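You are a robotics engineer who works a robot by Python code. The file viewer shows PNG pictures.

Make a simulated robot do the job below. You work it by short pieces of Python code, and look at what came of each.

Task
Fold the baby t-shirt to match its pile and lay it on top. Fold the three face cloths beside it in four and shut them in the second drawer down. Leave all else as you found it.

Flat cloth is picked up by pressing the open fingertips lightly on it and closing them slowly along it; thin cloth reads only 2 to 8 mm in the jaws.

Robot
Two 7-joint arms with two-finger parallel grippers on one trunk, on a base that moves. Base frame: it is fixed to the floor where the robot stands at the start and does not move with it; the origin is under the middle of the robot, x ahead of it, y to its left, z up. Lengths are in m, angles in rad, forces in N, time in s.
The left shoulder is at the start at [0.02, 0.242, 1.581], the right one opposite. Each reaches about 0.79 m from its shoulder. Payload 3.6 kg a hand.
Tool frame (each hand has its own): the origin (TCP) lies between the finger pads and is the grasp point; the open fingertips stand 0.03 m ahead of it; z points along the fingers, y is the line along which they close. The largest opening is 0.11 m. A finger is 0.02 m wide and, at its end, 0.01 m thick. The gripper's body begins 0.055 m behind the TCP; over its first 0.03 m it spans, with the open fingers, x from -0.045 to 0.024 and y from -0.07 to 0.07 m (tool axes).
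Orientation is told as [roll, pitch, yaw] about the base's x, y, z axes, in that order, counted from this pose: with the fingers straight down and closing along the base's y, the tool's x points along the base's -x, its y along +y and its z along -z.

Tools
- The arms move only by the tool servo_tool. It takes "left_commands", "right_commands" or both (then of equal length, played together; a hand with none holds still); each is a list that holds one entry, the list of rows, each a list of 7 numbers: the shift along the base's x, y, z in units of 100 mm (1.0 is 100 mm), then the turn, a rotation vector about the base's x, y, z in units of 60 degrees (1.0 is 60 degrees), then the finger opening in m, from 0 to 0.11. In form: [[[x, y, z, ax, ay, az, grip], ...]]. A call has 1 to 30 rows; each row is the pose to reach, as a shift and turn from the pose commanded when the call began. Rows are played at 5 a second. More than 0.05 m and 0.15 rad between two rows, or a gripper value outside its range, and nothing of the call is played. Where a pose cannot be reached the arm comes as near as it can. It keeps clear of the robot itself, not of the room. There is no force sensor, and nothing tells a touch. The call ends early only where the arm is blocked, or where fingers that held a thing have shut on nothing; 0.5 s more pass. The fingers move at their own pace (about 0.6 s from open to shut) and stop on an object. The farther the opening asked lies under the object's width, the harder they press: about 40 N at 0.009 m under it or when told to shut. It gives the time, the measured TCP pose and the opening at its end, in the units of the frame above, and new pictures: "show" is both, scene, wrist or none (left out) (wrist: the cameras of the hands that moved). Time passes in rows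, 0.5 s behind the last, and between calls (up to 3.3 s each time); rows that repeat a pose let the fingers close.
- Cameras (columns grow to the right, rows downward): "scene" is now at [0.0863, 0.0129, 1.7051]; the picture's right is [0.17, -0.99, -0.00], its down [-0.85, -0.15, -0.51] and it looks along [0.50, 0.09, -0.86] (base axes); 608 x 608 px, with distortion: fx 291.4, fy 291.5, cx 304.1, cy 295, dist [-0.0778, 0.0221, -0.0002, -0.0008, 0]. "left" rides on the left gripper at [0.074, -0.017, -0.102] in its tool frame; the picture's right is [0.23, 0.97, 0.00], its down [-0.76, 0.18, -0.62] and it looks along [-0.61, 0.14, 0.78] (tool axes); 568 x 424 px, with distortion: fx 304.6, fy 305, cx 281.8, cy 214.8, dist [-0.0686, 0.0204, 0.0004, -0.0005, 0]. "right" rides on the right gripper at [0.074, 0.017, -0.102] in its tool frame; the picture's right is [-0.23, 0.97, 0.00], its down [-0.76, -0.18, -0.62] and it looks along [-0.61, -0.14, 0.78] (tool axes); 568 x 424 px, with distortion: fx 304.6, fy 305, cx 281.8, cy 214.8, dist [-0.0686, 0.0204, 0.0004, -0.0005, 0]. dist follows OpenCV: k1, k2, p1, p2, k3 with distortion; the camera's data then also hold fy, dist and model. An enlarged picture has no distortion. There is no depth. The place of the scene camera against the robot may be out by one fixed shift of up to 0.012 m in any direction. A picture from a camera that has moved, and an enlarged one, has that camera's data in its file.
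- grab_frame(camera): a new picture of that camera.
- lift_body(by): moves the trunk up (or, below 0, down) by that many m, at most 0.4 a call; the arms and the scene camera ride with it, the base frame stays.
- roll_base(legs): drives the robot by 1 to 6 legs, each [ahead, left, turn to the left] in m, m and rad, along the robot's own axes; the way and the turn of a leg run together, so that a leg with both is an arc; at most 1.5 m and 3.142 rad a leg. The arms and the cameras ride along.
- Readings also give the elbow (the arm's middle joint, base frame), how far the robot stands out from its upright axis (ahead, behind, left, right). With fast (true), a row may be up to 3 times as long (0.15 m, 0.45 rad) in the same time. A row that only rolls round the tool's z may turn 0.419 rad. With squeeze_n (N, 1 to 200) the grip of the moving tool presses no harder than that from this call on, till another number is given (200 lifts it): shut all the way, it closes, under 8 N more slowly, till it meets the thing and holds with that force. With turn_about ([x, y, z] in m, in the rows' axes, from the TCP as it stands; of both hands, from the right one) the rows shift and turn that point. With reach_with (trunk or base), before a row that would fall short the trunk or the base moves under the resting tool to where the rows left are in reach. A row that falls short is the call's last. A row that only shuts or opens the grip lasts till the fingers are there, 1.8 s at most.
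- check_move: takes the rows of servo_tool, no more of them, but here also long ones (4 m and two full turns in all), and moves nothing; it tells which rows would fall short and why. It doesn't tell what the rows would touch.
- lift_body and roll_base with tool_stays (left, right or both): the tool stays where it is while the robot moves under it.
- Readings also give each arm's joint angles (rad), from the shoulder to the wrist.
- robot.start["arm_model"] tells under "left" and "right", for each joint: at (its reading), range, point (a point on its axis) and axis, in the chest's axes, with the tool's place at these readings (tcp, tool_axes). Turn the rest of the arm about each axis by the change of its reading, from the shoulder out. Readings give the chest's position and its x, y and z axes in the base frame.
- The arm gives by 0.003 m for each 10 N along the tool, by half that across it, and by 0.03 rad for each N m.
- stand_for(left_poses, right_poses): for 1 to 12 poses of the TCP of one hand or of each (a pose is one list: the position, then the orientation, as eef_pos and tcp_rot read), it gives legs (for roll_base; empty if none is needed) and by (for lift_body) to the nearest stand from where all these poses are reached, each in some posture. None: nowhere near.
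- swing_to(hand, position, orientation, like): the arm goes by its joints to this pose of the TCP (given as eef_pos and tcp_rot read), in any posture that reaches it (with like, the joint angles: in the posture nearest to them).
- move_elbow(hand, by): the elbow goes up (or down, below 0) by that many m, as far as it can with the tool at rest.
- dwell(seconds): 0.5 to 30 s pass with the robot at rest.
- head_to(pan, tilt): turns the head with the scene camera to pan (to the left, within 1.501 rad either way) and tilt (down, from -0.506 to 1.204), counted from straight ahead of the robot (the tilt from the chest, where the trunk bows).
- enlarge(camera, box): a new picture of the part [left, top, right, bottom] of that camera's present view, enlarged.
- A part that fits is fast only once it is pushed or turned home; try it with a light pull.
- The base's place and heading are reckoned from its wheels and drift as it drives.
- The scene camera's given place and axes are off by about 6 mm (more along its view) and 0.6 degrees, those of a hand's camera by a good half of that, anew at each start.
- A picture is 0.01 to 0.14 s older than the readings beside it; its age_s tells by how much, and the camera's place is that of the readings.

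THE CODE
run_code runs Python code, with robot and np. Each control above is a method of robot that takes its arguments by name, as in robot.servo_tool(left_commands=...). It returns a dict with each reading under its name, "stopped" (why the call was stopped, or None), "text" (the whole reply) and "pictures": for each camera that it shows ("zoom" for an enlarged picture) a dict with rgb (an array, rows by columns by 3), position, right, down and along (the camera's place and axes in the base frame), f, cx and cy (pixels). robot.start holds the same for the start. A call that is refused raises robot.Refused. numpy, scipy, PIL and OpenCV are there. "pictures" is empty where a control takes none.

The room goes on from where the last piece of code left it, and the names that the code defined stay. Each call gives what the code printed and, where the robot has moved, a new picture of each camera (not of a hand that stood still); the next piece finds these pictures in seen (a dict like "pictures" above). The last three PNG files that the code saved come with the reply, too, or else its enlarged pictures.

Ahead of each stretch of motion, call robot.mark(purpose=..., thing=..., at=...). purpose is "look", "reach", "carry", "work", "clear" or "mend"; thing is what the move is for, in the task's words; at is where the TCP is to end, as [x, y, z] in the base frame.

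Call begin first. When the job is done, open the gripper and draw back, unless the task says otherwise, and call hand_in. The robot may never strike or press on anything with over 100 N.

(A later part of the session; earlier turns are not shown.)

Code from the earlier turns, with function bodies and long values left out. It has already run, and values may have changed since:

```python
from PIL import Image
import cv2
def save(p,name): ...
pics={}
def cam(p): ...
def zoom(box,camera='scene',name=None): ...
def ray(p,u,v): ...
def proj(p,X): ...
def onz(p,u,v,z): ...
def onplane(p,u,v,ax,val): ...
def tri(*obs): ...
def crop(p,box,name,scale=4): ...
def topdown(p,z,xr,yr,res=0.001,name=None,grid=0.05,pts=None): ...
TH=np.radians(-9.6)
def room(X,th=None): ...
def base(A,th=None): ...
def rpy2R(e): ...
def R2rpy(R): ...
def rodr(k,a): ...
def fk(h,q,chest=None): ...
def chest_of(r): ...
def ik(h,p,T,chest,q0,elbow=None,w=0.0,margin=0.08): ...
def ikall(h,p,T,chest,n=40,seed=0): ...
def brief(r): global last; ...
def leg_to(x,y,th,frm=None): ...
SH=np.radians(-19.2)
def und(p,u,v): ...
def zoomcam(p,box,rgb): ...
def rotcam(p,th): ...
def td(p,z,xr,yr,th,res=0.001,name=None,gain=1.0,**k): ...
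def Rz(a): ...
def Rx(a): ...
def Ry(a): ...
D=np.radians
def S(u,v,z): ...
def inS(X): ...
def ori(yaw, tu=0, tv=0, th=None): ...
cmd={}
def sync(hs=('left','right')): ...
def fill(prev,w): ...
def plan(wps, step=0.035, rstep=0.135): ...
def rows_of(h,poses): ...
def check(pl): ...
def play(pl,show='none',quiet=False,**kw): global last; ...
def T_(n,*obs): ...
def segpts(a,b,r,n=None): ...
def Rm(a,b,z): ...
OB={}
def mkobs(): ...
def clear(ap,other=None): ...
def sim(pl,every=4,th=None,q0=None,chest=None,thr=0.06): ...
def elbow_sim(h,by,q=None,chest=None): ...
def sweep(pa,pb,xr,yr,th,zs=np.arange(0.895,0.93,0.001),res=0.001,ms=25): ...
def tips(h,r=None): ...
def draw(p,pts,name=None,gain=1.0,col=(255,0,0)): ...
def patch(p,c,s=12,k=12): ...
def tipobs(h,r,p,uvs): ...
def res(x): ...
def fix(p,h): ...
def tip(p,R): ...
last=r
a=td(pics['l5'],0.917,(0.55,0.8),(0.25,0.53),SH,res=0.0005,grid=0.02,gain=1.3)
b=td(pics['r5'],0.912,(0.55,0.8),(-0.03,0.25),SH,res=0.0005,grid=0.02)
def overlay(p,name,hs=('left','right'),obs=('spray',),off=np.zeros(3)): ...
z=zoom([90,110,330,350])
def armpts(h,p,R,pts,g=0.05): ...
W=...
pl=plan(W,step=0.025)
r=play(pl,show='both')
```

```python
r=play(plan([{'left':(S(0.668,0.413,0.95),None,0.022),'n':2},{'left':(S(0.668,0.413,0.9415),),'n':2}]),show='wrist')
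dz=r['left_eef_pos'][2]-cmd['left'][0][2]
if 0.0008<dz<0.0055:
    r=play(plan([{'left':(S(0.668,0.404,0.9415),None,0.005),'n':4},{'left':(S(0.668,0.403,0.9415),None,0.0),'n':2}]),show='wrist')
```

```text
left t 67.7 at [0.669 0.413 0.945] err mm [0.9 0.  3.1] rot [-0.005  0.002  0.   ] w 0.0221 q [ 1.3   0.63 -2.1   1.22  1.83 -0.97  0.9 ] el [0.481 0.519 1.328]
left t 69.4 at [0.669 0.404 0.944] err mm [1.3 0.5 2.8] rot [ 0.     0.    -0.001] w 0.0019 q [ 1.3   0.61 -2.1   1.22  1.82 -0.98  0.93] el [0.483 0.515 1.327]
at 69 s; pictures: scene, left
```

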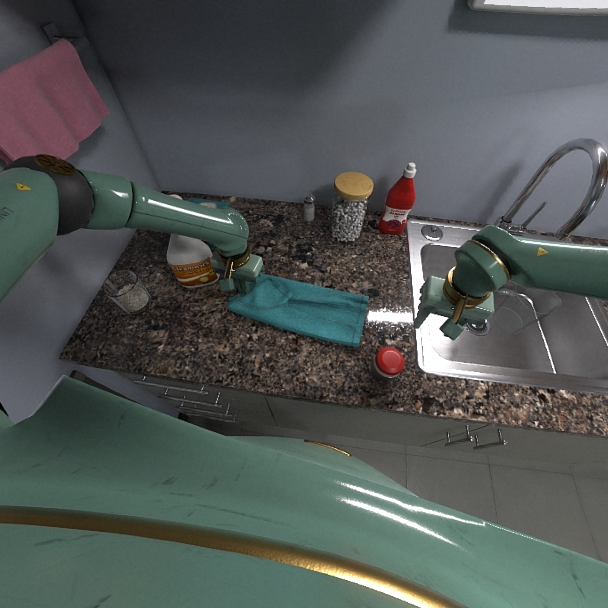

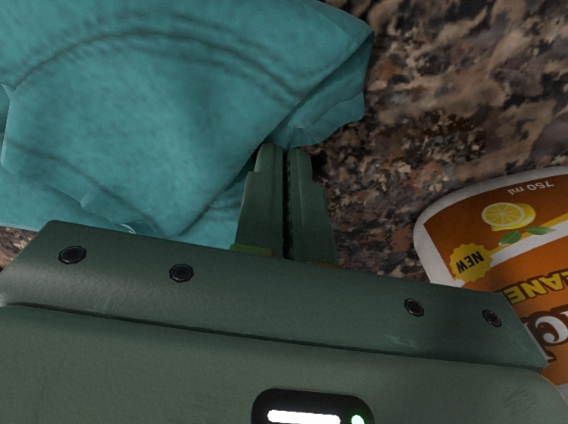

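```python
robot.mark(purpose='work',thing='baby t-shirt, fold in half',at=list(S(0.668,0.12,0.96)))
W=[]
for a in [12,30,50,70,90,110,130,148,162]:
    t=D(a);Rl=ori(0,tv=15*np.clip((a-12)/100,0,1))
    W.append({'left':(tip(S(0.668,0.263+0.139*np.cos(t),0.914+0.122*np.sin(t)),Rl),Rl)})
pl=plan(W,step=0.027);sim(pl,every=0);rr=check(pl)
if 'every row' in rr['text']:
    r=play(pl,show='both')
    zoom([220,200,420,400],name='z16');zoom([300,0,568,220],'right')
```

```text
l 17 tcp [0.668 0.123 0.981] q [ 1.3  -0.22 -2.18  0.76  2.04 -1.45  1.49] el [0.512 0.265 1.317] 
clear: ['l spray 0.024 hand@0', 'l other 0.011 wrist@17']
check: every row is in reach
left t 73.5 at [0.668 0.122 0.981] err mm [-0.2 -0.5  0.1] rot [-0.004  0.001  0.002] w 0.0019 q [ 1.29 -0.2  -2.12  0.78  1.99 -1.48  1.51] el [0.514 0.27  1.312]
at 74 s; pictures: scene, left, 109_zoom.png, 110_zoom.png
```

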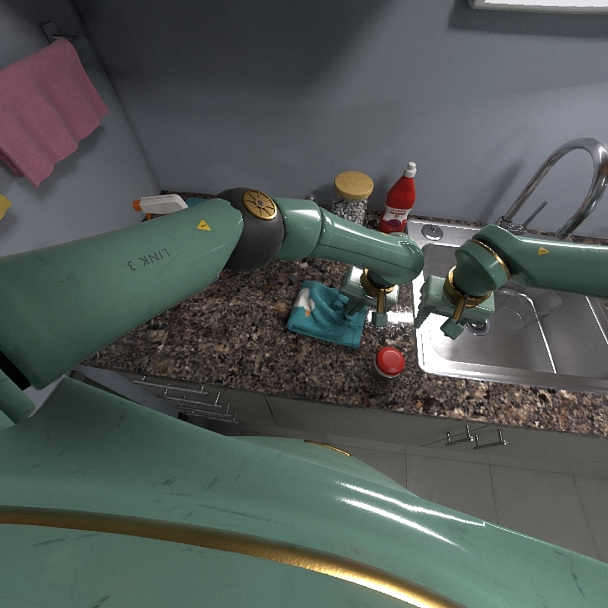

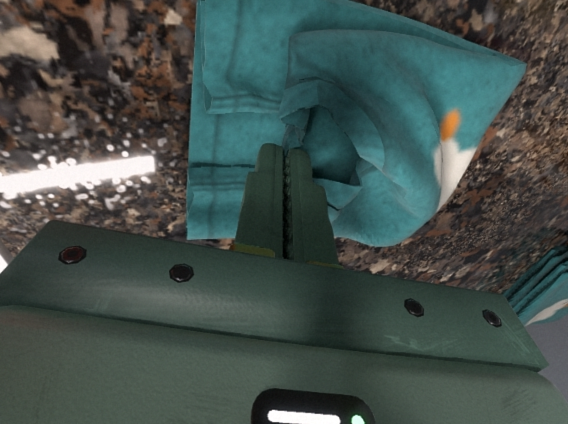

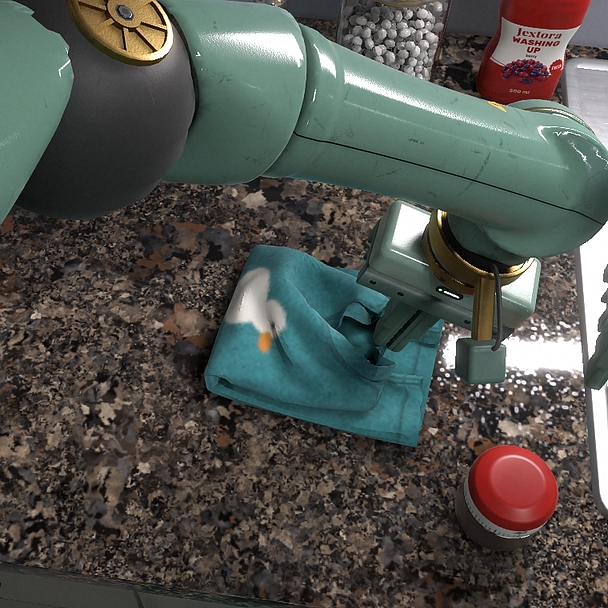

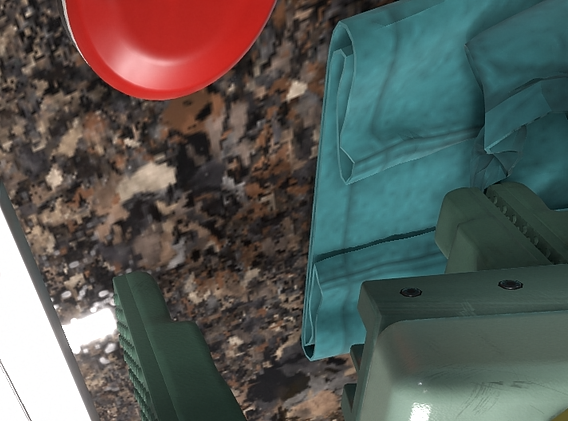

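```python
a=td(pics['z16'],0.92,(0.55,0.8),(0.03,0.33),SH,res=0.0005,grid=0.02)
b=td(fix(seen['left'],'left'),0.922,(0.55,0.8),(0.03,0.33),SH,res=0.0005,grid=0.02,gain=1.3)
Image.fromarray(np.hstack([a[:495],b[:495]])).save('b.png')
z=zoom([170,0,540,270],'left');save(z,'a.png')
```

```text
at 74 s; pictures: b.png, a.png
```

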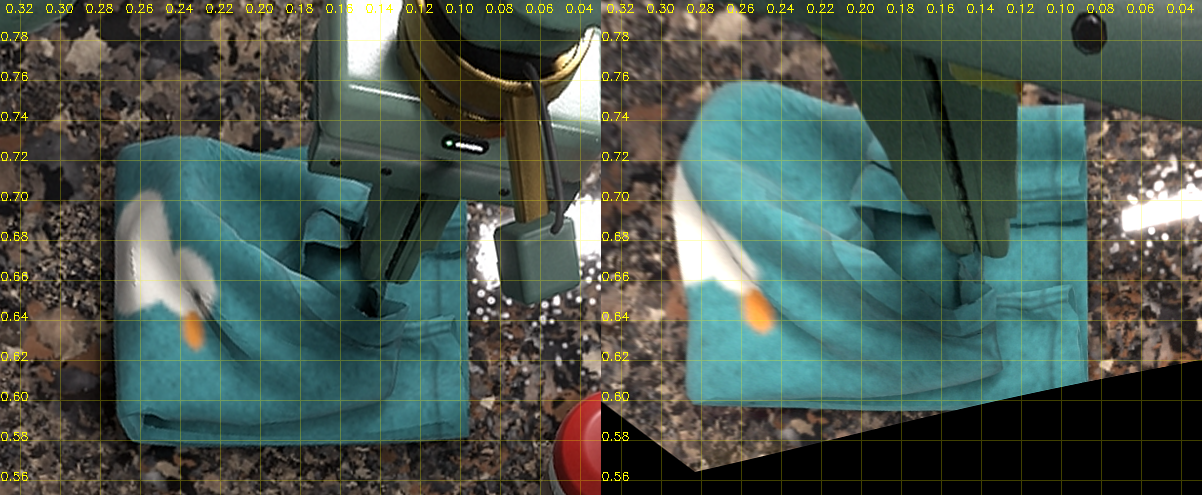

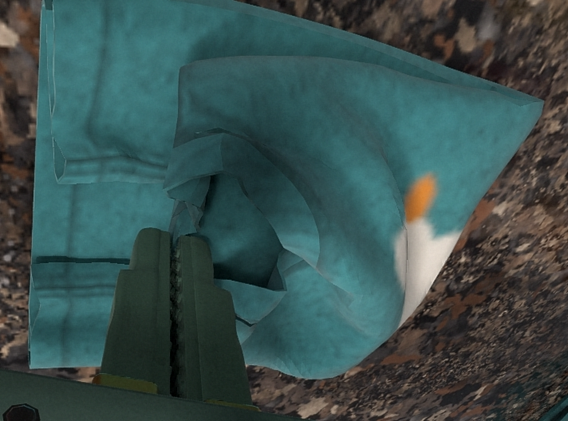

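```python
Rl=ori(0,tv=6)
W=[{'left':(tip(S(0.668,0.108,0.948),ori(0,tv=10)),ori(0,tv=10)),'right':(S(0.62,-0.07,1.05),),'n':2},{'left':(tip(S(0.668,0.095,0.935),Rl),Rl),'n':2}]
pl=plan(W,step=0.02);sim(pl,every=0);rr=check(pl)
if 'every row' in rr['text']:
    r=play(pl,show='both')
    zoom([220,200,420,400],name='z16');z=zoom([170,0,540,270],'left')
```

```text
l 3 tcp [0.668 0.092 0.965] q [ 1.23 -0.22 -2.06  0.71  1.95 -1.33  1.39] el [0.506 0.264 1.298] 
r 3 tcp [ 0.62 -0.07  1.05] q [ 1.51  0.63 -2.05  1.75 -2.1   1.26 -2.3 ] el [ 0.5   -0.292  1.382] 
clear: ['l other 0.023 wrist@0', 'r other 0.023 hand@0']
check: every row is in reach
left t 75.0 at [0.668 0.091 0.965] err mm [-0.  -0.4 -0. ] rot [-0.001  0.     0.001] w 0.0019 q [ 1.23 -0.22 -2.05  0.71  1.94 -1.34  1.4 ] el [0.505 0.264 1.297]
right t 75.0 at [ 0.62  -0.071  1.05 ] err mm [ 0.1 -0.6 -0.1] rot [0.003 0.001 0.003] w 0.0504 q [ 1.51  0.64 -2.05  1.75 -2.09  1.26 -2.31] el [ 0.499 -0.292  1.382]
at 75 s; pictures: scene, right, left, 115_zoom.png, 116_zoom.png
```

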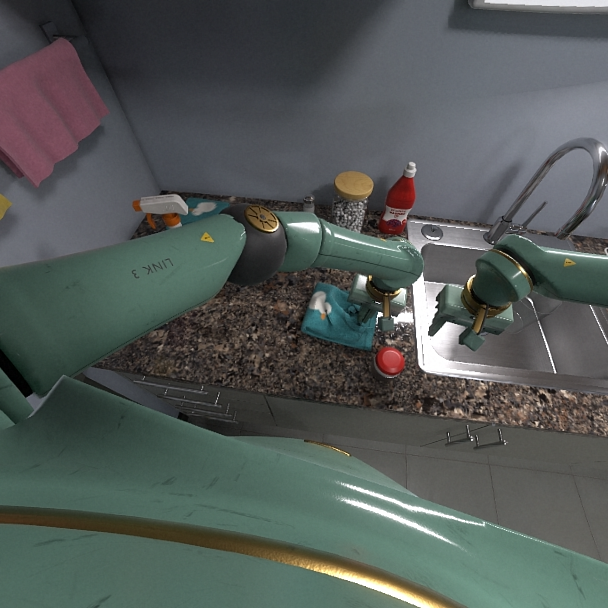

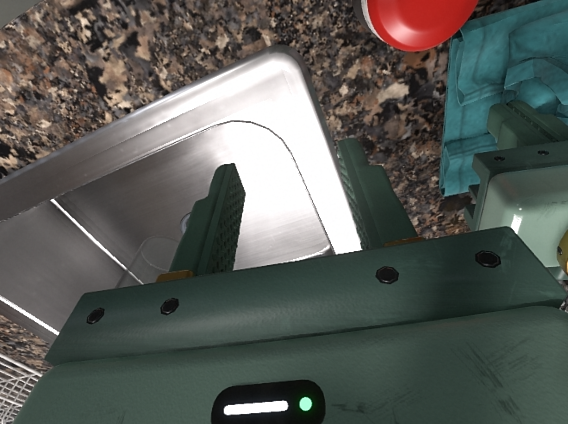

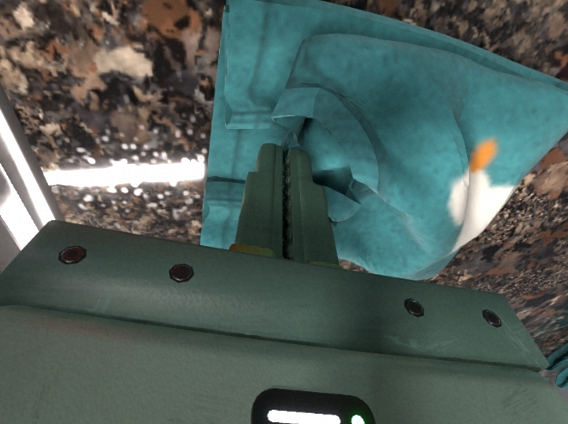

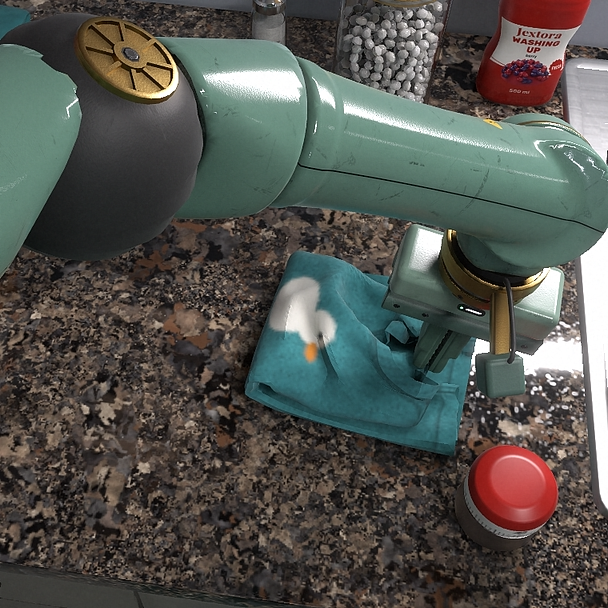

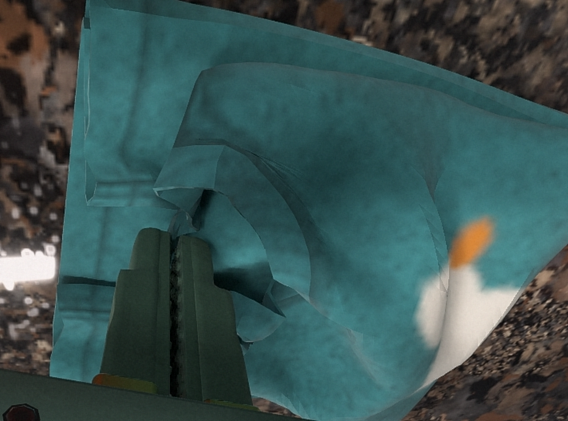

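```python
a=td(pics['z16'],0.92,(0.55,0.8),(0.0,0.3),SH,res=0.0005,grid=0.02)
b=td(fix(seen['left'],'left'),0.92,(0.55,0.8),(0.0,0.3),SH,res=0.0005,grid=0.02,gain=1.3)
Image.fromarray(np.hstack([a[:495],b[:495]])).save('b.png')
z=zoom([400,0,568,200],'right');save(z,'a.png')
z=zoom([290,270,390,370]);save(z,'c.png')
```

```text
at 75 s; pictures: b.png, a.png, c.png
```

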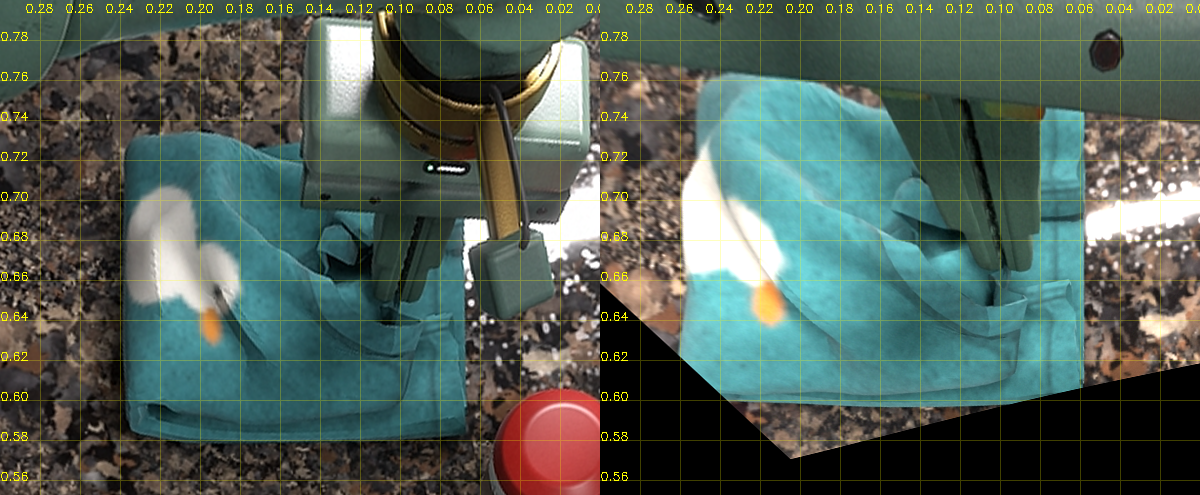

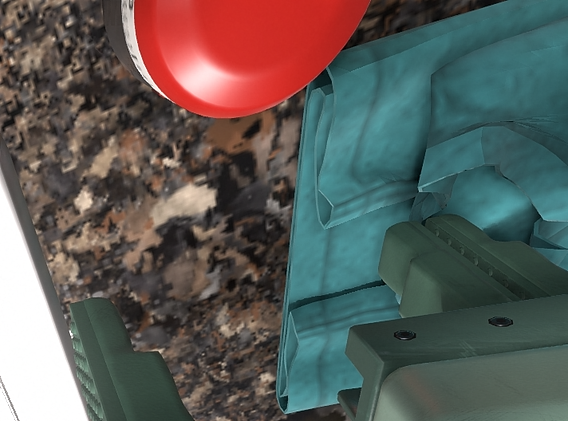

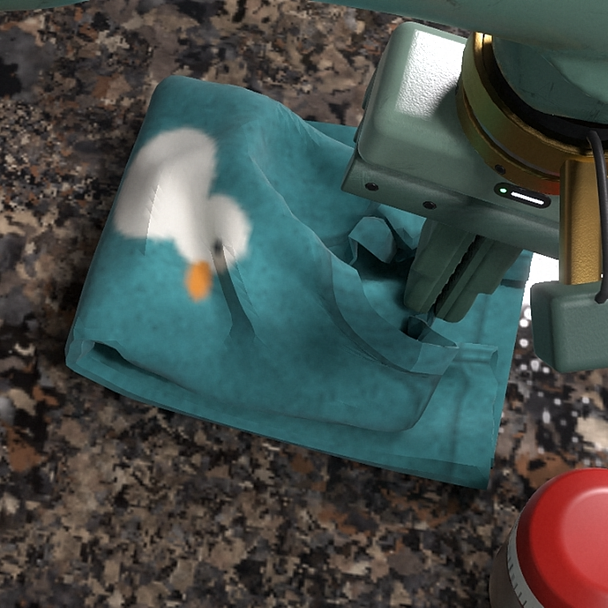

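```python
def onb(p,u,v,b):
    return onplane(rotcam(p,TH),u,v,1,b)
print('shelf top corner',onb(pics['s3'],376,92,0.68),onb(pics['s1'],428,139,0.68),'bottom',onb(pics['s3'],376,100,0.68))
T_('shelf right corner',(pics['s2'],149,168),(pics['s0'],511,16))
def wallview(p,b,ar,zr,res=0.001,gain=1.3):
    A,Z=np.meshgrid(np.arange(ar[0],ar[1],res),np.arange(zr[1],zr[0],-res))
    P=np.stack([A.ravel(),np.full(A.size,b),Z.ravel()],1);uv=proj(rotcam(p,TH),P).astype(np.float32)
    im=cv2.remap(np.clip(p['rgb']*float(gain),0,255).astype(np.uint8),uv[:,0].reshape(A.shape),uv[:,1].reshape(A.shape),cv2.INTER_CUBIC).copy();ov=im.copy()
    for a in np.arange(np.ceil(ar[0]/0.05)*0.05,ar[1],0.05):
        c=int(round((a-ar[0])/res));cv2.line(ov,(c,0),(c,im.shape[0]),(255,255,0),1);cv2.putText(im,'%.2f'%a,(c-15,12),0,0.4,(255,255,0),1)
    for z in np.arange(np.ceil(zr[0]/0.05)*0.05,zr[1],0.05):
        c=int(round((zr[1]-z)/res));cv2.line(ov,(0,c),(im.shape[1],c),(255,255,0),1);cv2.putText(im,'%.2f'%z,(0,c),0,0.4,(255,255,0),1)
    return cv2.addWeighted(im,0.7,ov,0.3,0)
Image.fromarray(np.vstack([wallview(pics[k],0.612,(-0.05,1.1),(1.15,1.45)) for k in ['s3','z1','z2','s6']])).save('a.png')
print('pink front/back corner',onb(pics['z2'],206,366,0.606),onb(pics['z2'],193,340,0.638))
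print('yellow front/back corner',onb(pics['z1'],448,334,0.612),onb(pics['z1'],436,331,0.632))
T_('pink near bottom',(pics['z2'],206,366),(pics['s6'],20,213));T_('pink far bottom',(pics['z2'],383,283),(pics['s6'],144,179));T_('bracket',(pics['z2'],433,154),(pics['s6'],146,118))
```

```text
shelf top corner [0.773 0.68  1.568] [0.77  0.68  1.565] bottom [0.777 0.68  1.548]
shelf right corner [ 0.738 -0.209  1.562] room [ 0.762 -0.083  1.562] S [0.766 0.045 1.562] [0.0048, 0.0048]
pink front/back corner [0.667 0.606 1.229] [0.679 0.638 1.238]
yellow front/back corner [0.365 0.612 1.24 ] [0.363 0.632 1.232]
pink near bottom [0.759 0.482 1.235] room [0.668 0.602 1.235] S [0.558 0.705 1.235] [0.0045, 0.0045]
pink far bottom [1.    0.433 1.242] room [0.914 0.594 1.242] S [0.802 0.738 1.242] [0.0003, 0.0003]
bracket [1.068 0.444 1.353] room [0.979 0.616 1.353] S [0.863 0.77  1.353] [0.0028, 0.0028]
at 75 s; pictures: a.png
```

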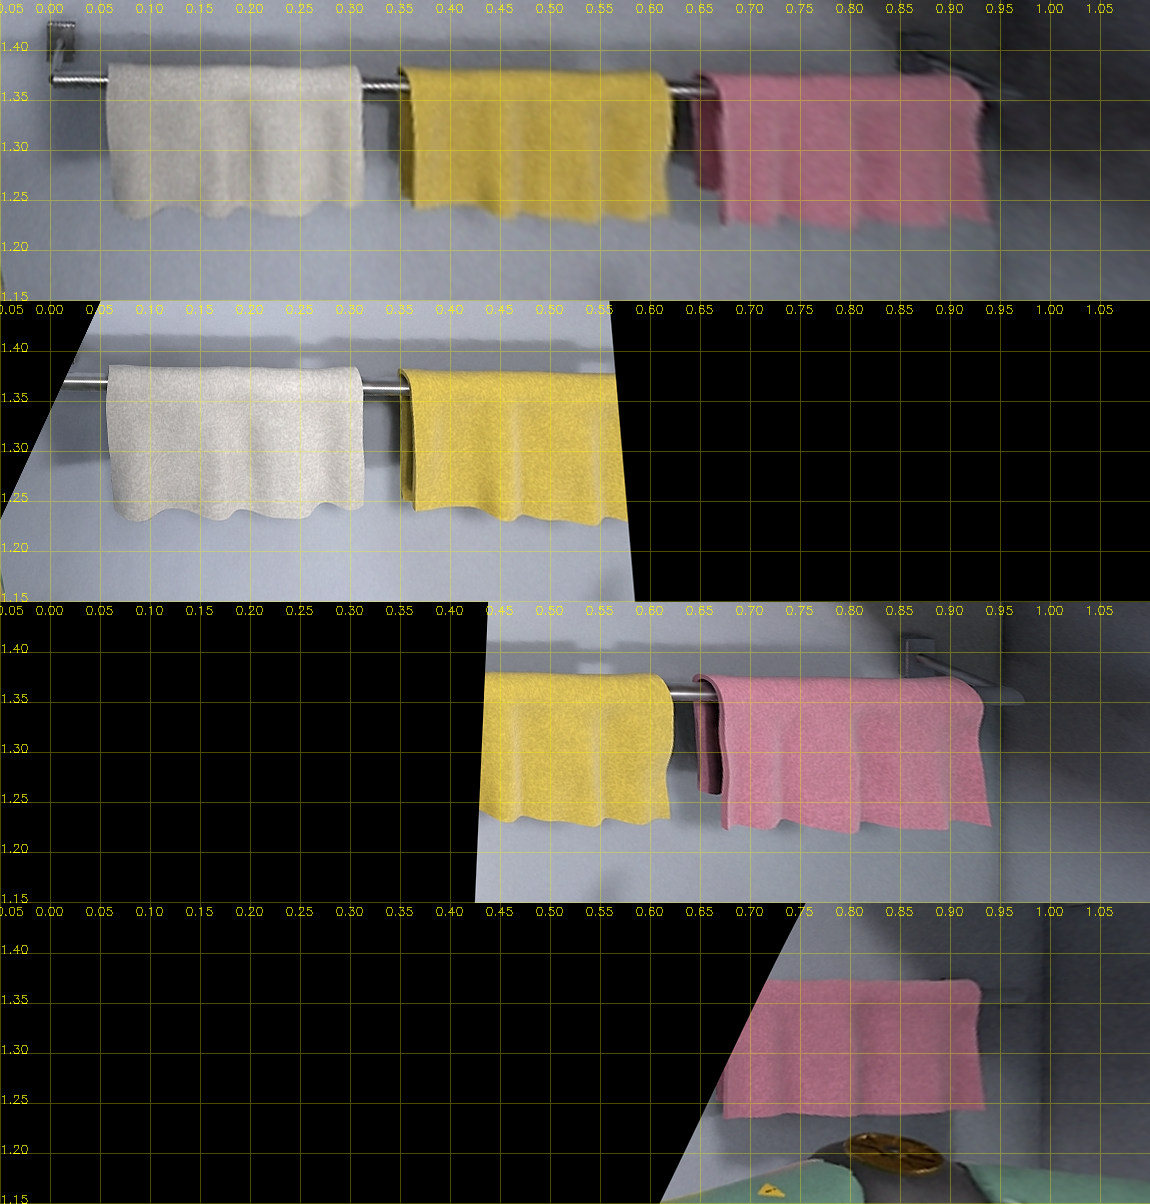

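```python
OB['shelf']=np.vstack([segpts(Rm(a,-0.08,1.558),Rm(a,0.67,1.558),0.012) for a in (0.775,0.82,0.87,0.92,0.97)])
def chest_at(a,b,hd,z):
    th=TH+D(hd);x=np.interp(z,[1.177,1.3,1.4145,1.58],[0.056,0.026,0.007,0.0]);pt=np.interp(z,[1.177,1.3,1.4145,1.58],[0.157,0.075,0.021,0.002])
    return Rm(a,b,z)+Rz(th)@np.array([x,0,0]),Rz(th)@Ry(pt)
def oriR(yaw,tu=0,tv=0): return ori(yaw,tu,tv,th=TH)
def test(h,path,chest,q0,every=3,other=None):
    sv=dict(cmd);cmd[h]=path[0]
    pl_=plan([{h:w} for w in path[1:]]);cmd.update(sv)
    q={h:q0}
    if other is not None: q['right' if h=='left' else 'left']=other
    return sim(pl_,every=every,th=TH,q0=q,chest=chest,thr=0.07)
FR=TH
for st in [(0.225,0.2,-50,1.41),(0.225,0.24,-55,1.37),(0.225,0.17,-50,1.33)]:
    ch=chest_at(*st);print(st,'shoulder',room(ch[0]+ch[1]@np.array([0.02,0.242,0])))
    Rh=oriR(st[2]);p0=Rm(st[0],st[1],1.25)+Rz(TH+D(st[2]))@np.array([0.46,0.12,0])
    q0=ik('left',p0,Rh,ch,[1.9,0.4,-2.1,1.6,2.2,-1.3,1.4])[0]
    R1=oriR(-92,tu=10);R2=oriR(-92,tu=25)
    test('left',[(p0,Rh,0),(Rm(0.85,0.27,1.2),R1),(Rm(0.87,0.40,1.15),R1),(tip(Rm(0.86,0.48,1.11),R1),R1),(tip(Rm(0.94,0.48,1.04),R2),R2),(tip(Rm(0.99,0.48,0.97),R2),R2)],ch,q0,every=5)
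```

```text
(0.225, 0.2, -50, 1.41) shoulder [0.428 0.334 1.409]
l 0 tcp [ 0.631 -0.049  1.246] q [ 2.06  0.51 -2.12  1.73  2.35 -1.47  1.41] el [0.696 0.218 1.523] 
l 5 tcp [0.722 0.084 1.227] q [ 2.11  0.99 -2.2   1.99  2.15 -1.58  1.03] el [0.73  0.36  1.489] 
l 10 tcp [0.814 0.217 1.208] q [ 2.16  1.47 -2.22  1.99  1.97 -1.74  0.43] el [0.699 0.49  1.424] 
l 15 tcp [0.862 0.348 1.17 ] q [ 2.19  1.84 -2.19  1.86  1.82 -1.77 -0.11] el [0.636 0.564 1.361] 
l 20 tcp [0.855 0.48  1.139] q [ 2.18  2.16 -2.05  1.76  1.74 -1.81 -0.51] el [0.56  0.602 1.314] 
l 25 tcp [0.961 0.48  1.02 ] q [ 2.84  2.27 -2.53  1.24  1.14 -1.3  -0.99] el [0.596 0.523 1.224] 
l 26 tcp [0.977 0.48  0.997] q [ 2.94  2.31 -2.54  1.14  1.09 -1.24 -1.09] el [0.6   0.507 1.213] ERR 0.010 0.015
clear: ['l spray -0.013 fore@26', 'l rail -0.025 upper@18', 'l cloths -0.054 upper@20', 'l shelf 0.006 upper@3', 'l lwall 0.023 upper@20', 'l bwall 0.058 hand@26']
(0.225, 0.24, -55, 1.37) shoulder [0.443 0.351 1.369]
l 0 tcp [ 0.607 -0.042  1.246] q [ 2.16  0.52 -2.09  1.74  2.45 -1.55  1.44] el [0.696 0.224 1.503] 
l 5 tcp [0.709 0.088 1.227] q [ 2.23  1.02 -2.18  2.02  2.27 -1.71  1.11] el [0.741 0.367 1.462] 
l 10 tcp [0.81  0.218 1.208] q [ 2.32  1.54 -2.21  2.03  2.12 -1.97  0.59] el [0.719 0.499 1.379] 
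l 15 tcp [0.862 0.348 1.17 ] q [ 2.37  1.95 -2.13  1.94  1.96 -2.12  0.1 ] el [0.654 0.57  1.294] 
l 20 tcp [0.855 0.48  1.139] q [ 2.37  2.29 -1.92  1.87  1.88 -2.24 -0.28] el [0.575 0.601 1.235] 
l 25 tcp [0.961 0.48  1.02 ] q [ 2.84  2.4  -2.25  1.44  1.11 -1.59 -0.9 ] el [0.596 0.526 1.16 ] 
l 26 tcp [0.977 0.48  0.997] q [ 2.91  2.38 -2.32  1.3   1.06 -1.48 -0.98] el [0.61  0.515 1.161] 
clear: ['l spray -0.022 fore@26', 'l rail 0.010 upper@14', 'l cloths -0.054 upper@20', 'l shelf 0.018 upper@2', 'l lwall 0.024 upper@20', 'l bwall 0.058 hand@26']
(0.225, 0.17, -50, 1.33) shoulder [0.437 0.294 1.329]
l 0 tcp [ 0.631 -0.076  1.246] q [ 2.26  0.53 -2.07  1.74  2.56 -1.64  1.45] el [0.693 0.201 1.482] 
l 5 tcp [0.722 0.068 1.227] q [ 2.34  1.06 -2.14  2.03  2.4  -1.84  1.11] el [0.727 0.353 1.43 ] 
l 10 tcp [0.814 0.212 1.208] q [ 2.45  1.59 -2.15  2.04  2.29 -2.19  0.58] el [0.691 0.477 1.331] 
l 15 tcp [0.862 0.348 1.17 ] q [ 2.52  1.98 -2.06  1.9   2.14 -2.4   0.09] el [0.63  0.525 1.243] 
l 20 tcp [0.855 0.48  1.139] q [ 2.56  2.24 -1.85  1.76  2.05 -2.57 -0.27] el [0.575 0.536 1.186] 
l 25 tcp [0.961 0.48  1.02 ] q [ 2.94  2.34 -2.17  1.38  1.19 -1.71 -1.03] el [0.597 0.477 1.132] 
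l 26 tcp [0.977 0.48  0.997] q [ 2.94  2.28 -2.28  1.24  1.18 -1.54 -1.08] el [0.609 0.479 1.144] 
clear: ['l spray -0.044 fore@24', 'l rail 0.068 upper@12', 'l cloths 0.016 upper@18', 'l shelf 0.040 upper@1', 'l bwall 0.058 hand@26']
at 75 s; pictures: none, as the robot has not moved
```

```python
print('packet fold end',room(S(0.668,0.228,0.92)))
for st in [(0.21,0.28,55,1.41),(0.21,0.26,50,1.36),(0.21,0.3,45,1.36),(0.21,0.25,65,1.36)]:
    ch=chest_at(*st);print(st,'R shoulder',room(ch[0]+ch[1]@np.array([0.02,-0.242,0])),'L',room(ch[0]+ch[1]@np.array([0.02,0.242,0])))
    Rh=oriR(st[2]);p0=Rm(st[0],st[1],1.1)+Rz(TH+D(st[2]))@np.array([0.40,-0.2,0])
    q0=ik('right',p0,Rh,ch,last['right_joint angles'])[0]
    R1=oriR(-92,tu=10);R2=oriR(-92,tu=20);Rp=ori(0)
    test('right',[(p0,Rh,0),(S(0.668,0.22,0.94),Rp),(S(0.668,0.16,1.15),Rp),(Rm(0.84,0.27,1.17),oriR(-60)),(Rm(0.87,0.40,1.15),R1),(tip(Rm(0.86,0.48,1.11),R1),R1),(tip(Rm(0.94,0.48,1.04),R2),R2),(tip(Rm(0.99,0.48,0.97),R2),R2)],ch,q0,every=6,other=[0,0.1,0,0.3,0,0,0])
```

```text
packet fold end [0.697 0.113 0.92 ]
(0.21, 0.28, 55, 1.41) R shoulder [0.424 0.164 1.409] L [0.028 0.442 1.409]
r 0 tcp [0.61  0.463 1.088] q [ 1.63  0.82 -2.07  1.99 -2.12  1.34 -2.23] el [0.729 0.232 1.405] 
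r 6 tcp [0.653 0.284 1.014] q [ 1.44  1.35 -2.21  2.18 -2.43  1.14 -1.83] el [0.719 0.064 1.379] 
r 12 tcp [0.695 0.105 0.94 ] q [ 1.24  1.63 -2.38  1.91 -2.35  0.59 -1.52] el [ 0.676 -0.021  1.39 ] 
r 18 tcp [0.687 0.055 1.12 ] q [ 1.11  2.28 -1.8   2.29 -2.02  1.07 -2.28] el [ 0.538 -0.117  1.489] 
r 24 tcp [0.782 0.186 1.163] q [ 1.12  1.85 -1.4   2.04 -2.02  1.5  -1.69] el [ 0.647 -0.054  1.441] 
r 30 tcp [0.858 0.348 1.158] q [ 1.19  1.3  -1.27  1.62 -2.31  1.74 -1.02] el [0.724 0.081 1.374] 
r 36 tcp [0.88  0.48  1.116] q [ 1.22  0.85 -1.29  1.18 -2.53  1.69 -0.75] el [0.723 0.216 1.335] 
r 40 tcp [0.963 0.48  1.022] q [ 1.18  0.43 -1.17  0.19 -2.44  1.15 -1.04] el [0.668 0.327 1.301] ERR 0.004 0.007
r 41 tcp [0.98  0.48  0.998] q [ 1.17  0.39 -1.66  0.06 -1.86  1.03 -1.07] el [0.655 0.334 1.285] ERR 0.027 0.013
clear: ['r spray 0.017 hand@0', 'r cloths 0.019 hand@35', 'r bwall 0.049 hand@41']
(0.21, 0.26, 50, 1.36) R shoulder [0.418 0.132 1.359] L [0.048 0.443 1.359]
r 0 tcp [0.627 0.408 1.085] q [ 1.77  0.87 -2.05  2.07 -2.07  1.43 -2.26] el [0.73  0.158 1.379] 
r 6 tcp [0.668 0.226 0.998] q [ 1.6   1.45 -2.23  2.23 -2.37  1.24 -1.92] el [ 0.692 -0.018  1.341] 
r 12 tcp [0.693 0.089 1.   ] q [ 1.5   1.93 -2.14  2.2  -2.3   1.18 -2.05] el [ 0.593 -0.128  1.354] 
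r 18 tcp [0.705 0.074 1.153] q [ 1.41  2.16 -1.53  2.32 -2.08  1.68 -2.33] el [ 0.537 -0.157  1.391] 
r 24 tcp [0.821 0.242 1.167] q [ 1.48  1.46 -1.43  1.81 -2.21  1.92 -1.61] el [ 0.693 -0.018  1.355] 
r 30 tcp [0.87 0.4  1.15] q [ 1.45  0.96 -1.39  1.39 -2.44  1.88 -0.85] el [0.73  0.131 1.332] 
r 36 tcp [0.93  0.48  1.068] q [ 1.34  0.57 -1.37  0.78 -2.53  1.53 -0.85] el [0.702 0.245 1.289] 
r 38 tcp [0.963 0.48  1.022] q [ 1.32  0.3  -1.29  0.14 -2.39  1.23 -1.08] el [0.658 0.316 1.279] ERR 0.009 0.014
r 39 tcp [0.98  0.48  0.998] q [ 1.32  0.31 -1.86  0.13 -1.78  1.12 -1.05] el [0.657 0.309 1.261] ERR 0.028 0.025
clear: ['r spray 0.009 fore@39', 'r cloths 0.019 hand@33', 'r bwall 0.049 hand@39']
(0.21, 0.3, 45, 1.36) R shoulder [0.407 0.154 1.359] L [0.064 0.497 1.359]
r 0 tcp [0.64  0.411 1.085] q [ 1.77  0.87 -2.05  2.07 -2.07  1.43 -2.28] el [0.719 0.153 1.379] 
r 6 tcp [0.673 0.228 0.998] q [ 1.62  1.44 -2.23  2.2  -2.34  1.24 -2.01] el [ 0.667 -0.018  1.341] 
r 12 tcp [0.693 0.089 1.   ] q [ 1.53  1.9  -2.14  2.14 -2.27  1.19 -2.18] el [ 0.565 -0.116  1.351] 
r 18 tcp [0.705 0.074 1.153] q [ 1.46  2.1  -1.54  2.26 -2.1   1.72 -2.45] el [ 0.513 -0.139  1.382] 
r 24 tcp [0.821 0.242 1.167] q [ 1.53  1.42 -1.48  1.78 -2.2   1.92 -1.68] el [ 0.674 -0.008  1.355] 
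r 30 tcp [0.87 0.4  1.15] q [ 1.48  0.93 -1.42  1.4  -2.41  1.86 -0.88] el [0.718 0.136 1.334] 
r 36 tcp [0.93  0.48  1.068] q [ 1.35  0.55 -1.4   0.82 -2.51  1.51 -0.86] el [0.697 0.248 1.29 ] 
r 38 tcp [0.963 0.48  1.022] q [ 1.32  0.28 -1.31  0.19 -2.39  1.24 -1.1 ] el [0.658 0.321 1.277] ERR 0.007 0.012
r 39 tcp [0.98  0.48  0.998] q [ 1.31  0.24 -1.7   0.06 -1.92  1.13 -1.13] el [0.646 0.33  1.26 ] ERR 0.028 0.016
clear: ['r spray 0.006 hand@0', 'r cloths 0.019 hand@33', 'r bwall 0.049 hand@39']
(0.21, 0.25, 65, 1.36) R shoulder [0.445 0.18  1.359] L [0.006 0.385 1.359]
r 0 tcp [0.57  0.498 1.089] q [ 1.77  0.87 -2.04  2.09 -2.07  1.44 -2.25] el [0.738 0.286 1.381] 
r 6 tcp [0.628 0.317 1.02 ] q [ 1.65  1.51 -2.26  2.4  -2.46  1.35 -1.87] el [0.743 0.086 1.342] 
r 12 tcp [0.686 0.136 0.951] q [ 1.55  2.08 -2.43  2.19 -2.45  0.98 -1.86] el [ 0.641 -0.063  1.347] 
r 18 tcp [0.688 0.063 1.09 ] q [ 1.16  2.54 -1.86  2.36 -1.99  1.07 -2.31] el [ 0.533 -0.104  1.458] 
r 20 tcp [0.685 0.046 1.15 ] q [ 0.2   2.54 -1.65  2.35 -0.64  0.25 -2.97] el [0.611 0.06  1.596] ERR 0.022 0.014
r 21 tcp [0.705 0.074 1.153] q [ 0.86  2.54 -1.57  2.34 -1.65  0.99 -2.26] el [ 0.553 -0.063  1.524] ERR 0.013 0.021
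r 24 tcp [0.763 0.158 1.16 ] q [ 0.79  2.32 -1.28  2.22 -1.64  1.14 -1.8 ] el [ 0.616 -0.037  1.506] 
r 30 tcp [0.852 0.322 1.162] q [ 0.47  1.73 -0.58  1.8  -2.01  1.62 -1.07] el [0.729 0.057 1.4  ] 
r 36 tcp [0.855 0.48  1.139] q [ 0.99  1.06 -0.75  1.48 -2.83  2.17 -0.93] el [0.745 0.206 1.276] 
r 42 tcp [0.98  0.48  0.998] q [ 0.98  0.77 -0.75  0.65 -2.79  1.42 -1.  ] el [0.714 0.28  1.236] 
clear: ['r spray 0.020 fore@42', 'r cloths 0.019 hand@36', 'r shelf 0.062 upper@27', 'r bwall 0.049 hand@42']
at 75 s; pictures: none, as the robot has not moved
```

```python
def loc(x,y,z):
    bx,by,bt=last['robot x, y, heading'];return np.array([bx,by,0])+Rz(bt)@np.array([x,y,z])
Rl=ori(0,tv=6)
W=[{'left':(tip(S(0.668,0.093,0.929),Rl),Rl),'n':1},{'left':(tip(S(0.668,0.083,0.93),Rl),Rl,0.026),'n':3},{'left':(tip(S(0.664,0.07,0.955),ori(0)),ori(0)),'n':2},{'left':(S(0.62,0.11,1.04),)},
   {'left':(S(0.40,0.26,1.01),)},{'left':(S(0.33,0.36,0.95),)},{'left':(S(0.30,0.41,0.80),None,0.045)}]
FR=TH
q=sim(plan(W),every=3,thr=0.1);check(plan(W))
for st in [(0.22,0.08,-9.6),(0.217,0.15,14),(0.213,0.215,38),(0.21,0.28,62)]:
    ch=chest_at(*st,1.33);p,R,pts,_=fk('left',q['left'],ch)
    print(st,room(p),room(pts[3]),{k:(round(v[0],3),v[1]) for k,v in clear(armpts('left',p,R,pts)).items() if v[0]<0.15})
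```

```text
l 0 tcp [ 0.674 -0.023  0.959] q [ 1.2  -0.24 -2.05  0.66  1.94 -1.33  1.37] el [0.537 0.171 1.292] 
l 3 tcp [ 0.672 -0.033  0.96 ] q [ 1.19 -0.28 -2.04  0.58  1.95 -1.35  1.34] el [0.529 0.159 1.289] 
l 6 tcp [ 0.654 -0.026  1.003] q [ 1.35 -0.07 -2.04  1.07  1.92 -1.26  1.54] el [0.572 0.215 1.332] 
l 9 tcp [0.606 0.028 1.036] q [ 1.51  0.13 -2.1   1.56  1.81 -1.21  1.81] el [0.595 0.275 1.377] 
l 12 tcp [0.534 0.097 1.025] q [ 1.54  0.28 -2.22  1.96  1.54 -1.16  2.11] el [0.597 0.325 1.382] 
l 15 tcp [0.462 0.167 1.014] q [ 1.48  0.42 -2.35  2.25  1.24 -1.22  2.4 ] el [0.59  0.37  1.365] 
l 18 tcp [0.412 0.245 0.98 ] q [ 1.34  0.62 -2.52  2.36  0.89 -1.27  2.48] el [0.56  0.436 1.329] 
l 21 tcp [0.381 0.311 0.92 ] q [ 1.1   0.84 -2.54  2.22  0.58 -1.16  2.33] el [0.504 0.499 1.292] 
l 24 tcp [0.368 0.343 0.83 ] q [ 0.89  0.77 -2.51  1.86  0.37 -0.91  2.34] el [0.482 0.485 1.245] 
l 25 tcp [0.364 0.354 0.8  ] q [ 0.81  0.73 -2.49  1.72  0.3  -0.82  2.35] el [0.472 0.478 1.228] 
clear: ['l timer 0.058 fing@6', 'l rail 0.065 upper@20', 'l cloths 0.045 upper@20', 'l other 0.025 wrist@3', 'l counter 0.038 hand@23']
check: every row is in reach
(0.22, 0.08, -9.6) [0.353 0.359 0.71 ] [0.48  0.479 1.134] {'glass': (np.float64(0.134), 'upper'), 'cloths': (np.float64(0.096), 'upper'), 'lwall': (np.float64(0.146), 'upper'), 'counter': (np.float64(0.045), 'fore')}
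(0.217, 0.15, 14) [0.228 0.459 0.71 ] [0.295 0.62  1.134] {'rail': (np.float64(0.101), 'upper'), 'cloths': (np.float64(-0.002), 'upper'), 'lwall': (np.float64(0.005), 'upper')}
(0.213, 0.215, 38) [0.097 0.501 0.71 ] [0.093 0.676 1.134] {'rail': (np.float64(0.072), 'upper'), 'cloths': (np.float64(-0.034), 'upper'), 'lwall': (np.float64(-0.051), 'upper')}
(0.21, 0.28, 62) [-0.012  0.494  0.71 ] [-0.087  0.652  1.134] {'rail': (np.float64(0.078), 'upper'), 'cloths': (np.float64(0.038), 'upper'), 'lwall': (np.float64(-0.027), 'upper')}
at 75 s; pictures: scene
```

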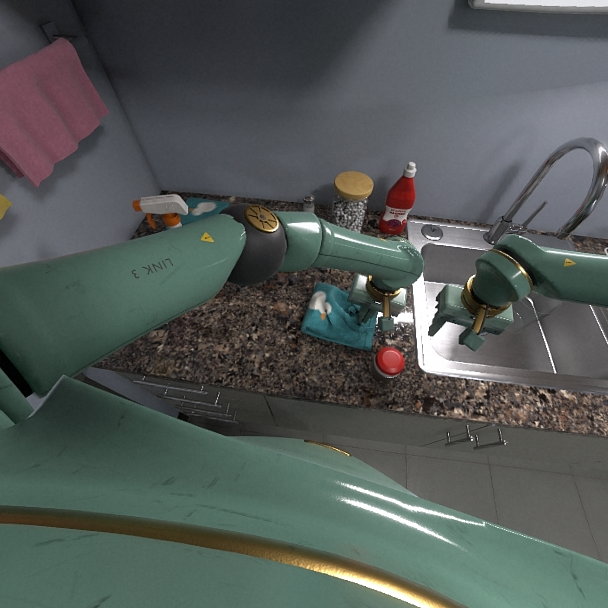

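```python
def jsim(h,qa,qb,chest=None,n=12,other=None,g=0.04,thr=0.1):
    chest=chest_of(last) if chest is None else chest;o='left' if h=='right' else 'right'
    p,R,pts,_=fk(o,last[o+'_joint angles'] if other is None else other,chest);oa=armpts(o,p,R,pts)
    for t in np.linspace(0,1,n):
        p,R,pts,_=fk(h,np.array(qa)*(1-t)+np.array(qb)*t,chest)
        print('%.2f'%t,room(p),'dir',np.round(room(R[:,2]),2),'el',room(pts[3]),{k:(round(float(v[0]),3),v[1]) for k,v in clear(armpts(h,p,R,pts,g),oa).items() if v[0]<thr})
W=[{'left':(tip(S(0.668,0.093,0.929),Rl),Rl),'n':1},{'left':(tip(S(0.668,0.083,0.93),Rl),Rl,0.026),'n':3},{'left':(tip(S(0.664,0.07,0.955),ori(0)),ori(0)),'n':2},{'left':(S(0.62,0.11,1.05),)},{'left':(S(0.56,0.19,1.08),)}]
qa=sim(plan(W),every=0,thr=0.1)['left']
pt=loc(0.13,0.27,0.99)
for yaw in (0,-60):
    qb,e1,e2,pts=ik('left',pt,ori(yaw),chest_of(last),[-0.5,0.15,-0.1,2.0,0.8,-2.0,0.9+D(yaw)]);print(qb,e1,e2,room(pts[3]))
jsim('left',qa,qb)
for st in [(0.22,0.08,-9.6),(0.217,0.15,14),(0.213,0.215,38),(0.21,0.28,62)]:
    ch=chest_at(*st,1.33);p,R,pts,_=fk('left',qb,ch)
    print(st,room(p),room(pts[3]),{k:(round(float(v[0]),3),v[1]) for k,v in clear(armpts('left',p,R,pts)).items() if v[0]<0.15})
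```

```text
l 11 tcp [0.584 0.094 1.08 ] q [ 1.65  0.34 -2.13  1.9   1.77 -1.22  1.91] el [0.598 0.342 1.419] 
clear: ['l timer 0.060 fing@6', 'l other 0.025 wrist@3', 'l counter 0.099 hand@0']
[-0.709  0.231  0.017  2.433  0.898 -2.092  0.871] 0.0034318042894151187 0.0030442307046065612 [0.12  0.411 1.171]
[-0.709  0.231  0.017  2.433  0.898 -2.092 -0.176] 0.0034303289109008654 0.0030431240707617653 [0.12  0.411 1.171]
0.00 [0.584 0.094 1.08 ] dir [ 0.  0. -1.] el [0.598 0.342 1.419] {}
0.09 [0.525 0.047 1.072] dir [-0.1  -0.12 -0.99] el [0.593 0.337 1.359] {}
0.18 [0.478 0.009 1.079] dir [-0.17 -0.25 -0.95] el [0.577 0.335 1.302] {'other': (0.088, 'hand')}
0.27 [ 0.449 -0.02   1.094] dir [-0.22 -0.39 -0.9 ] el [0.549 0.336 1.248] {'other': (0.092, 'hand')}
0.36 [ 0.438 -0.037  1.111] dir [-0.23 -0.51 -0.83] el [0.512 0.34  1.202] {'other': (0.094, 'hand')}
0.45 [ 0.444 -0.038  1.121] dir [-0.2  -0.61 -0.77] el [0.466 0.346 1.163] {'other': (0.099, 'hand')}
0.55 [ 0.46  -0.023  1.118] dir [-0.12 -0.66 -0.74] el [0.414 0.354 1.134] {}
0.64 [0.477 0.011 1.1  ] dir [-0.03 -0.66 -0.75] el [0.356 0.364 1.116] {}
0.73 [0.485 0.066 1.069] dir [ 0.05 -0.59 -0.81] el [0.295 0.375 1.11 ] {}
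0.82 [0.477 0.139 1.032] dir [ 0.1  -0.45 -0.89] el [0.234 0.387 1.117] {}
0.91 [0.446 0.226 1.   ] dir [ 0.08 -0.25 -0.97] el [0.174 0.399 1.138] {}
1.00 [0.395 0.323 0.987] dir [-0. -0. -1.] el [0.12  0.411 1.171] {}
(0.22, 0.08, -9.6) [0.392 0.326 0.895] [0.124 0.414 1.091] {'counter': (0.039, 'hand')}
(0.217, 0.15, 14) [0.276 0.444 0.895] [-0.004  0.418  1.091] {'cloths': (0.14, 'upper'), 'counter': (0.124, 'hand')}
(0.213, 0.215, 38) [0.147 0.507 0.895] [-0.098  0.37   1.091] {'rail': (0.128, 'upper'), 'cloths': (0.11, 'wrist'), 'lwall': (0.112, 'hand')}
(0.21, 0.28, 62) [0.031 0.52  0.895] [-0.137  0.295  1.091] {'rail': (0.129, 'upper'), 'cloths': (0.102, 'wrist'), 'lwall': (0.098, 'hand')}
at 75 s; pictures: none, as the robot has not moved
```

```python
robot.mark(purpose='clear',thing='baby t-shirt',at=list(S(0.56,0.19,1.08)))
r=play(plan(W,step=0.03),show='both')
z=zoom([290,270,390,370],name='z17');save(z,'c.png');td(z,0.92,(0.55,0.8),(0.0,0.3),SH,res=0.0005,grid=0.02,name='a.png');
```

```text
left t 78.0 at [0.584 0.094 1.08 ] err mm [ 0.2 -0.   0.3] rot [-0.003  0.001  0.   ] w 0.0256 q [ 1.62  0.36 -2.1   1.9   1.77 -1.26  1.92] el [0.598 0.347 1.412]
at 78 s; pictures: scene, left, c.png, a.png
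```

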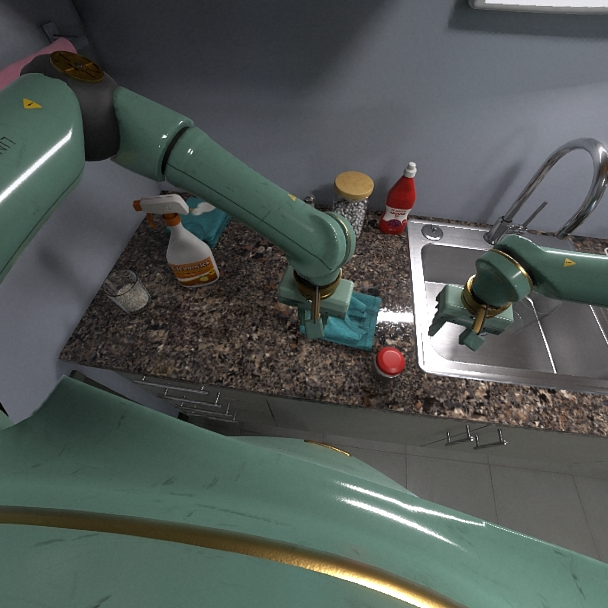

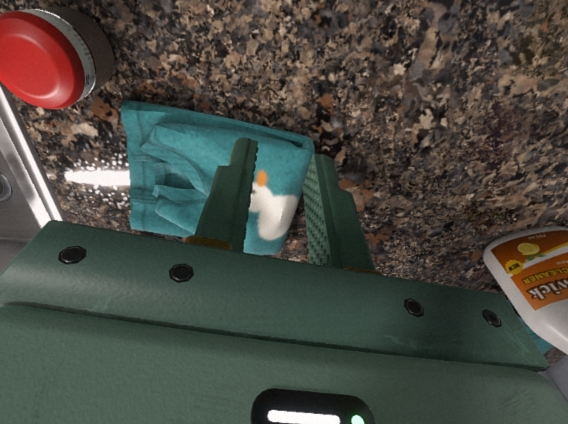

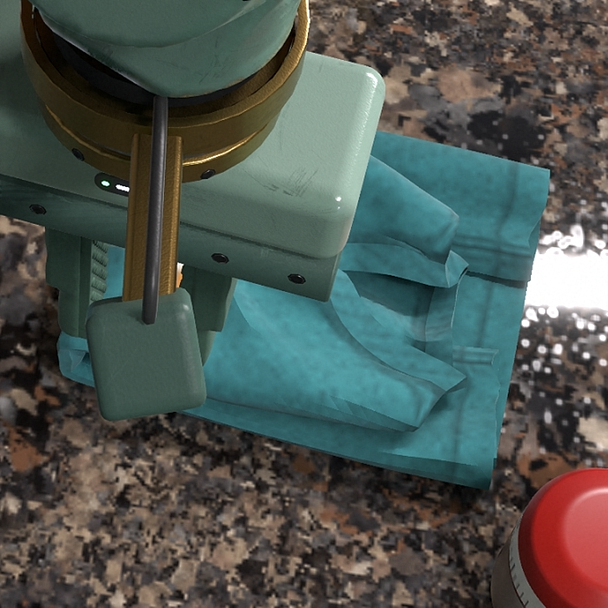

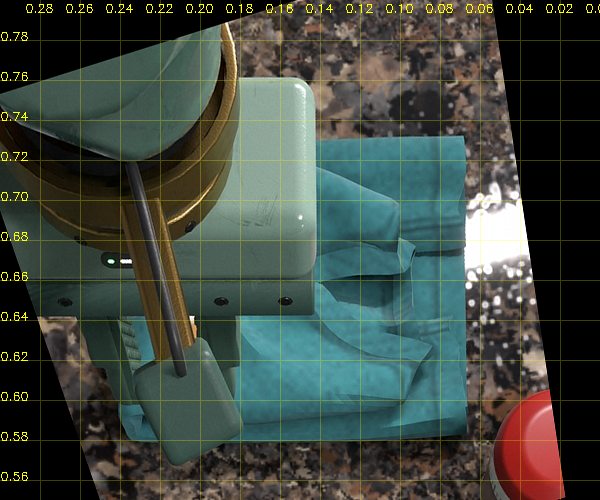

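```python
pt=loc(0.125,0.27,0.975)
qb,e1,e2,pts=ik('left',pt,ori(-60),chest_of(last),qb);print(qb,e1,e2)
robot.mark(purpose='clear',thing='baby t-shirt',at=list(pt))
r=robot.swing_to(hand='left',position=list(map(float,pt)),orientation=list(map(float,R2rpy(ori(-60)))),like=list(map(float,qb)));brief(r)
z=zoom([280,260,400,380],name='z17');save(z,'c.png');td(z,0.92,(0.55,0.8),(0.0,0.3),SH,res=0.0005,grid=0.02,name='a.png');
```

```text
[-0.735  0.243 -0.     2.403  0.837 -1.999 -0.213] 1.0152459200477875e-05 3.239626783503409e-05
t 82.3 stopped None
  left [0.4371, 0.2542, 0.9744] [-0.002, 0.0, -1.379] w 0.0256 q [-0.737, 0.265, -0.01, 2.398, 0.841, -1.988, -0.194] el [0.185, 0.3961, 1.1779]
  right [0.5624, -0.2704, 1.0498] [0.003, 0.002, -0.332] w 0.0504 q [1.51, 0.635, -2.046, 1.752, -2.094, 1.258, -2.313] el [0.3749, -0.44, 1.3831]
    trunk travel left (down, up): [-0.53, 0.233]
    robot x, y, heading: [0.2316, 0.039, -0.329]
    stands out: [0.48, 0.31, 0.38, 0.48]
    chest position: [0.2372, 0.0366, 1.4173]
    chest axes: [[0.9463, -0.3227, -0.0193], [0.3228, 0.9465, 0.0], [0.0183, -0.0063, 0.9998]]
    head pan, tilt: [0.3, 1.0]
at 82 s; pictures: scene, left, c.png, a.png
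```

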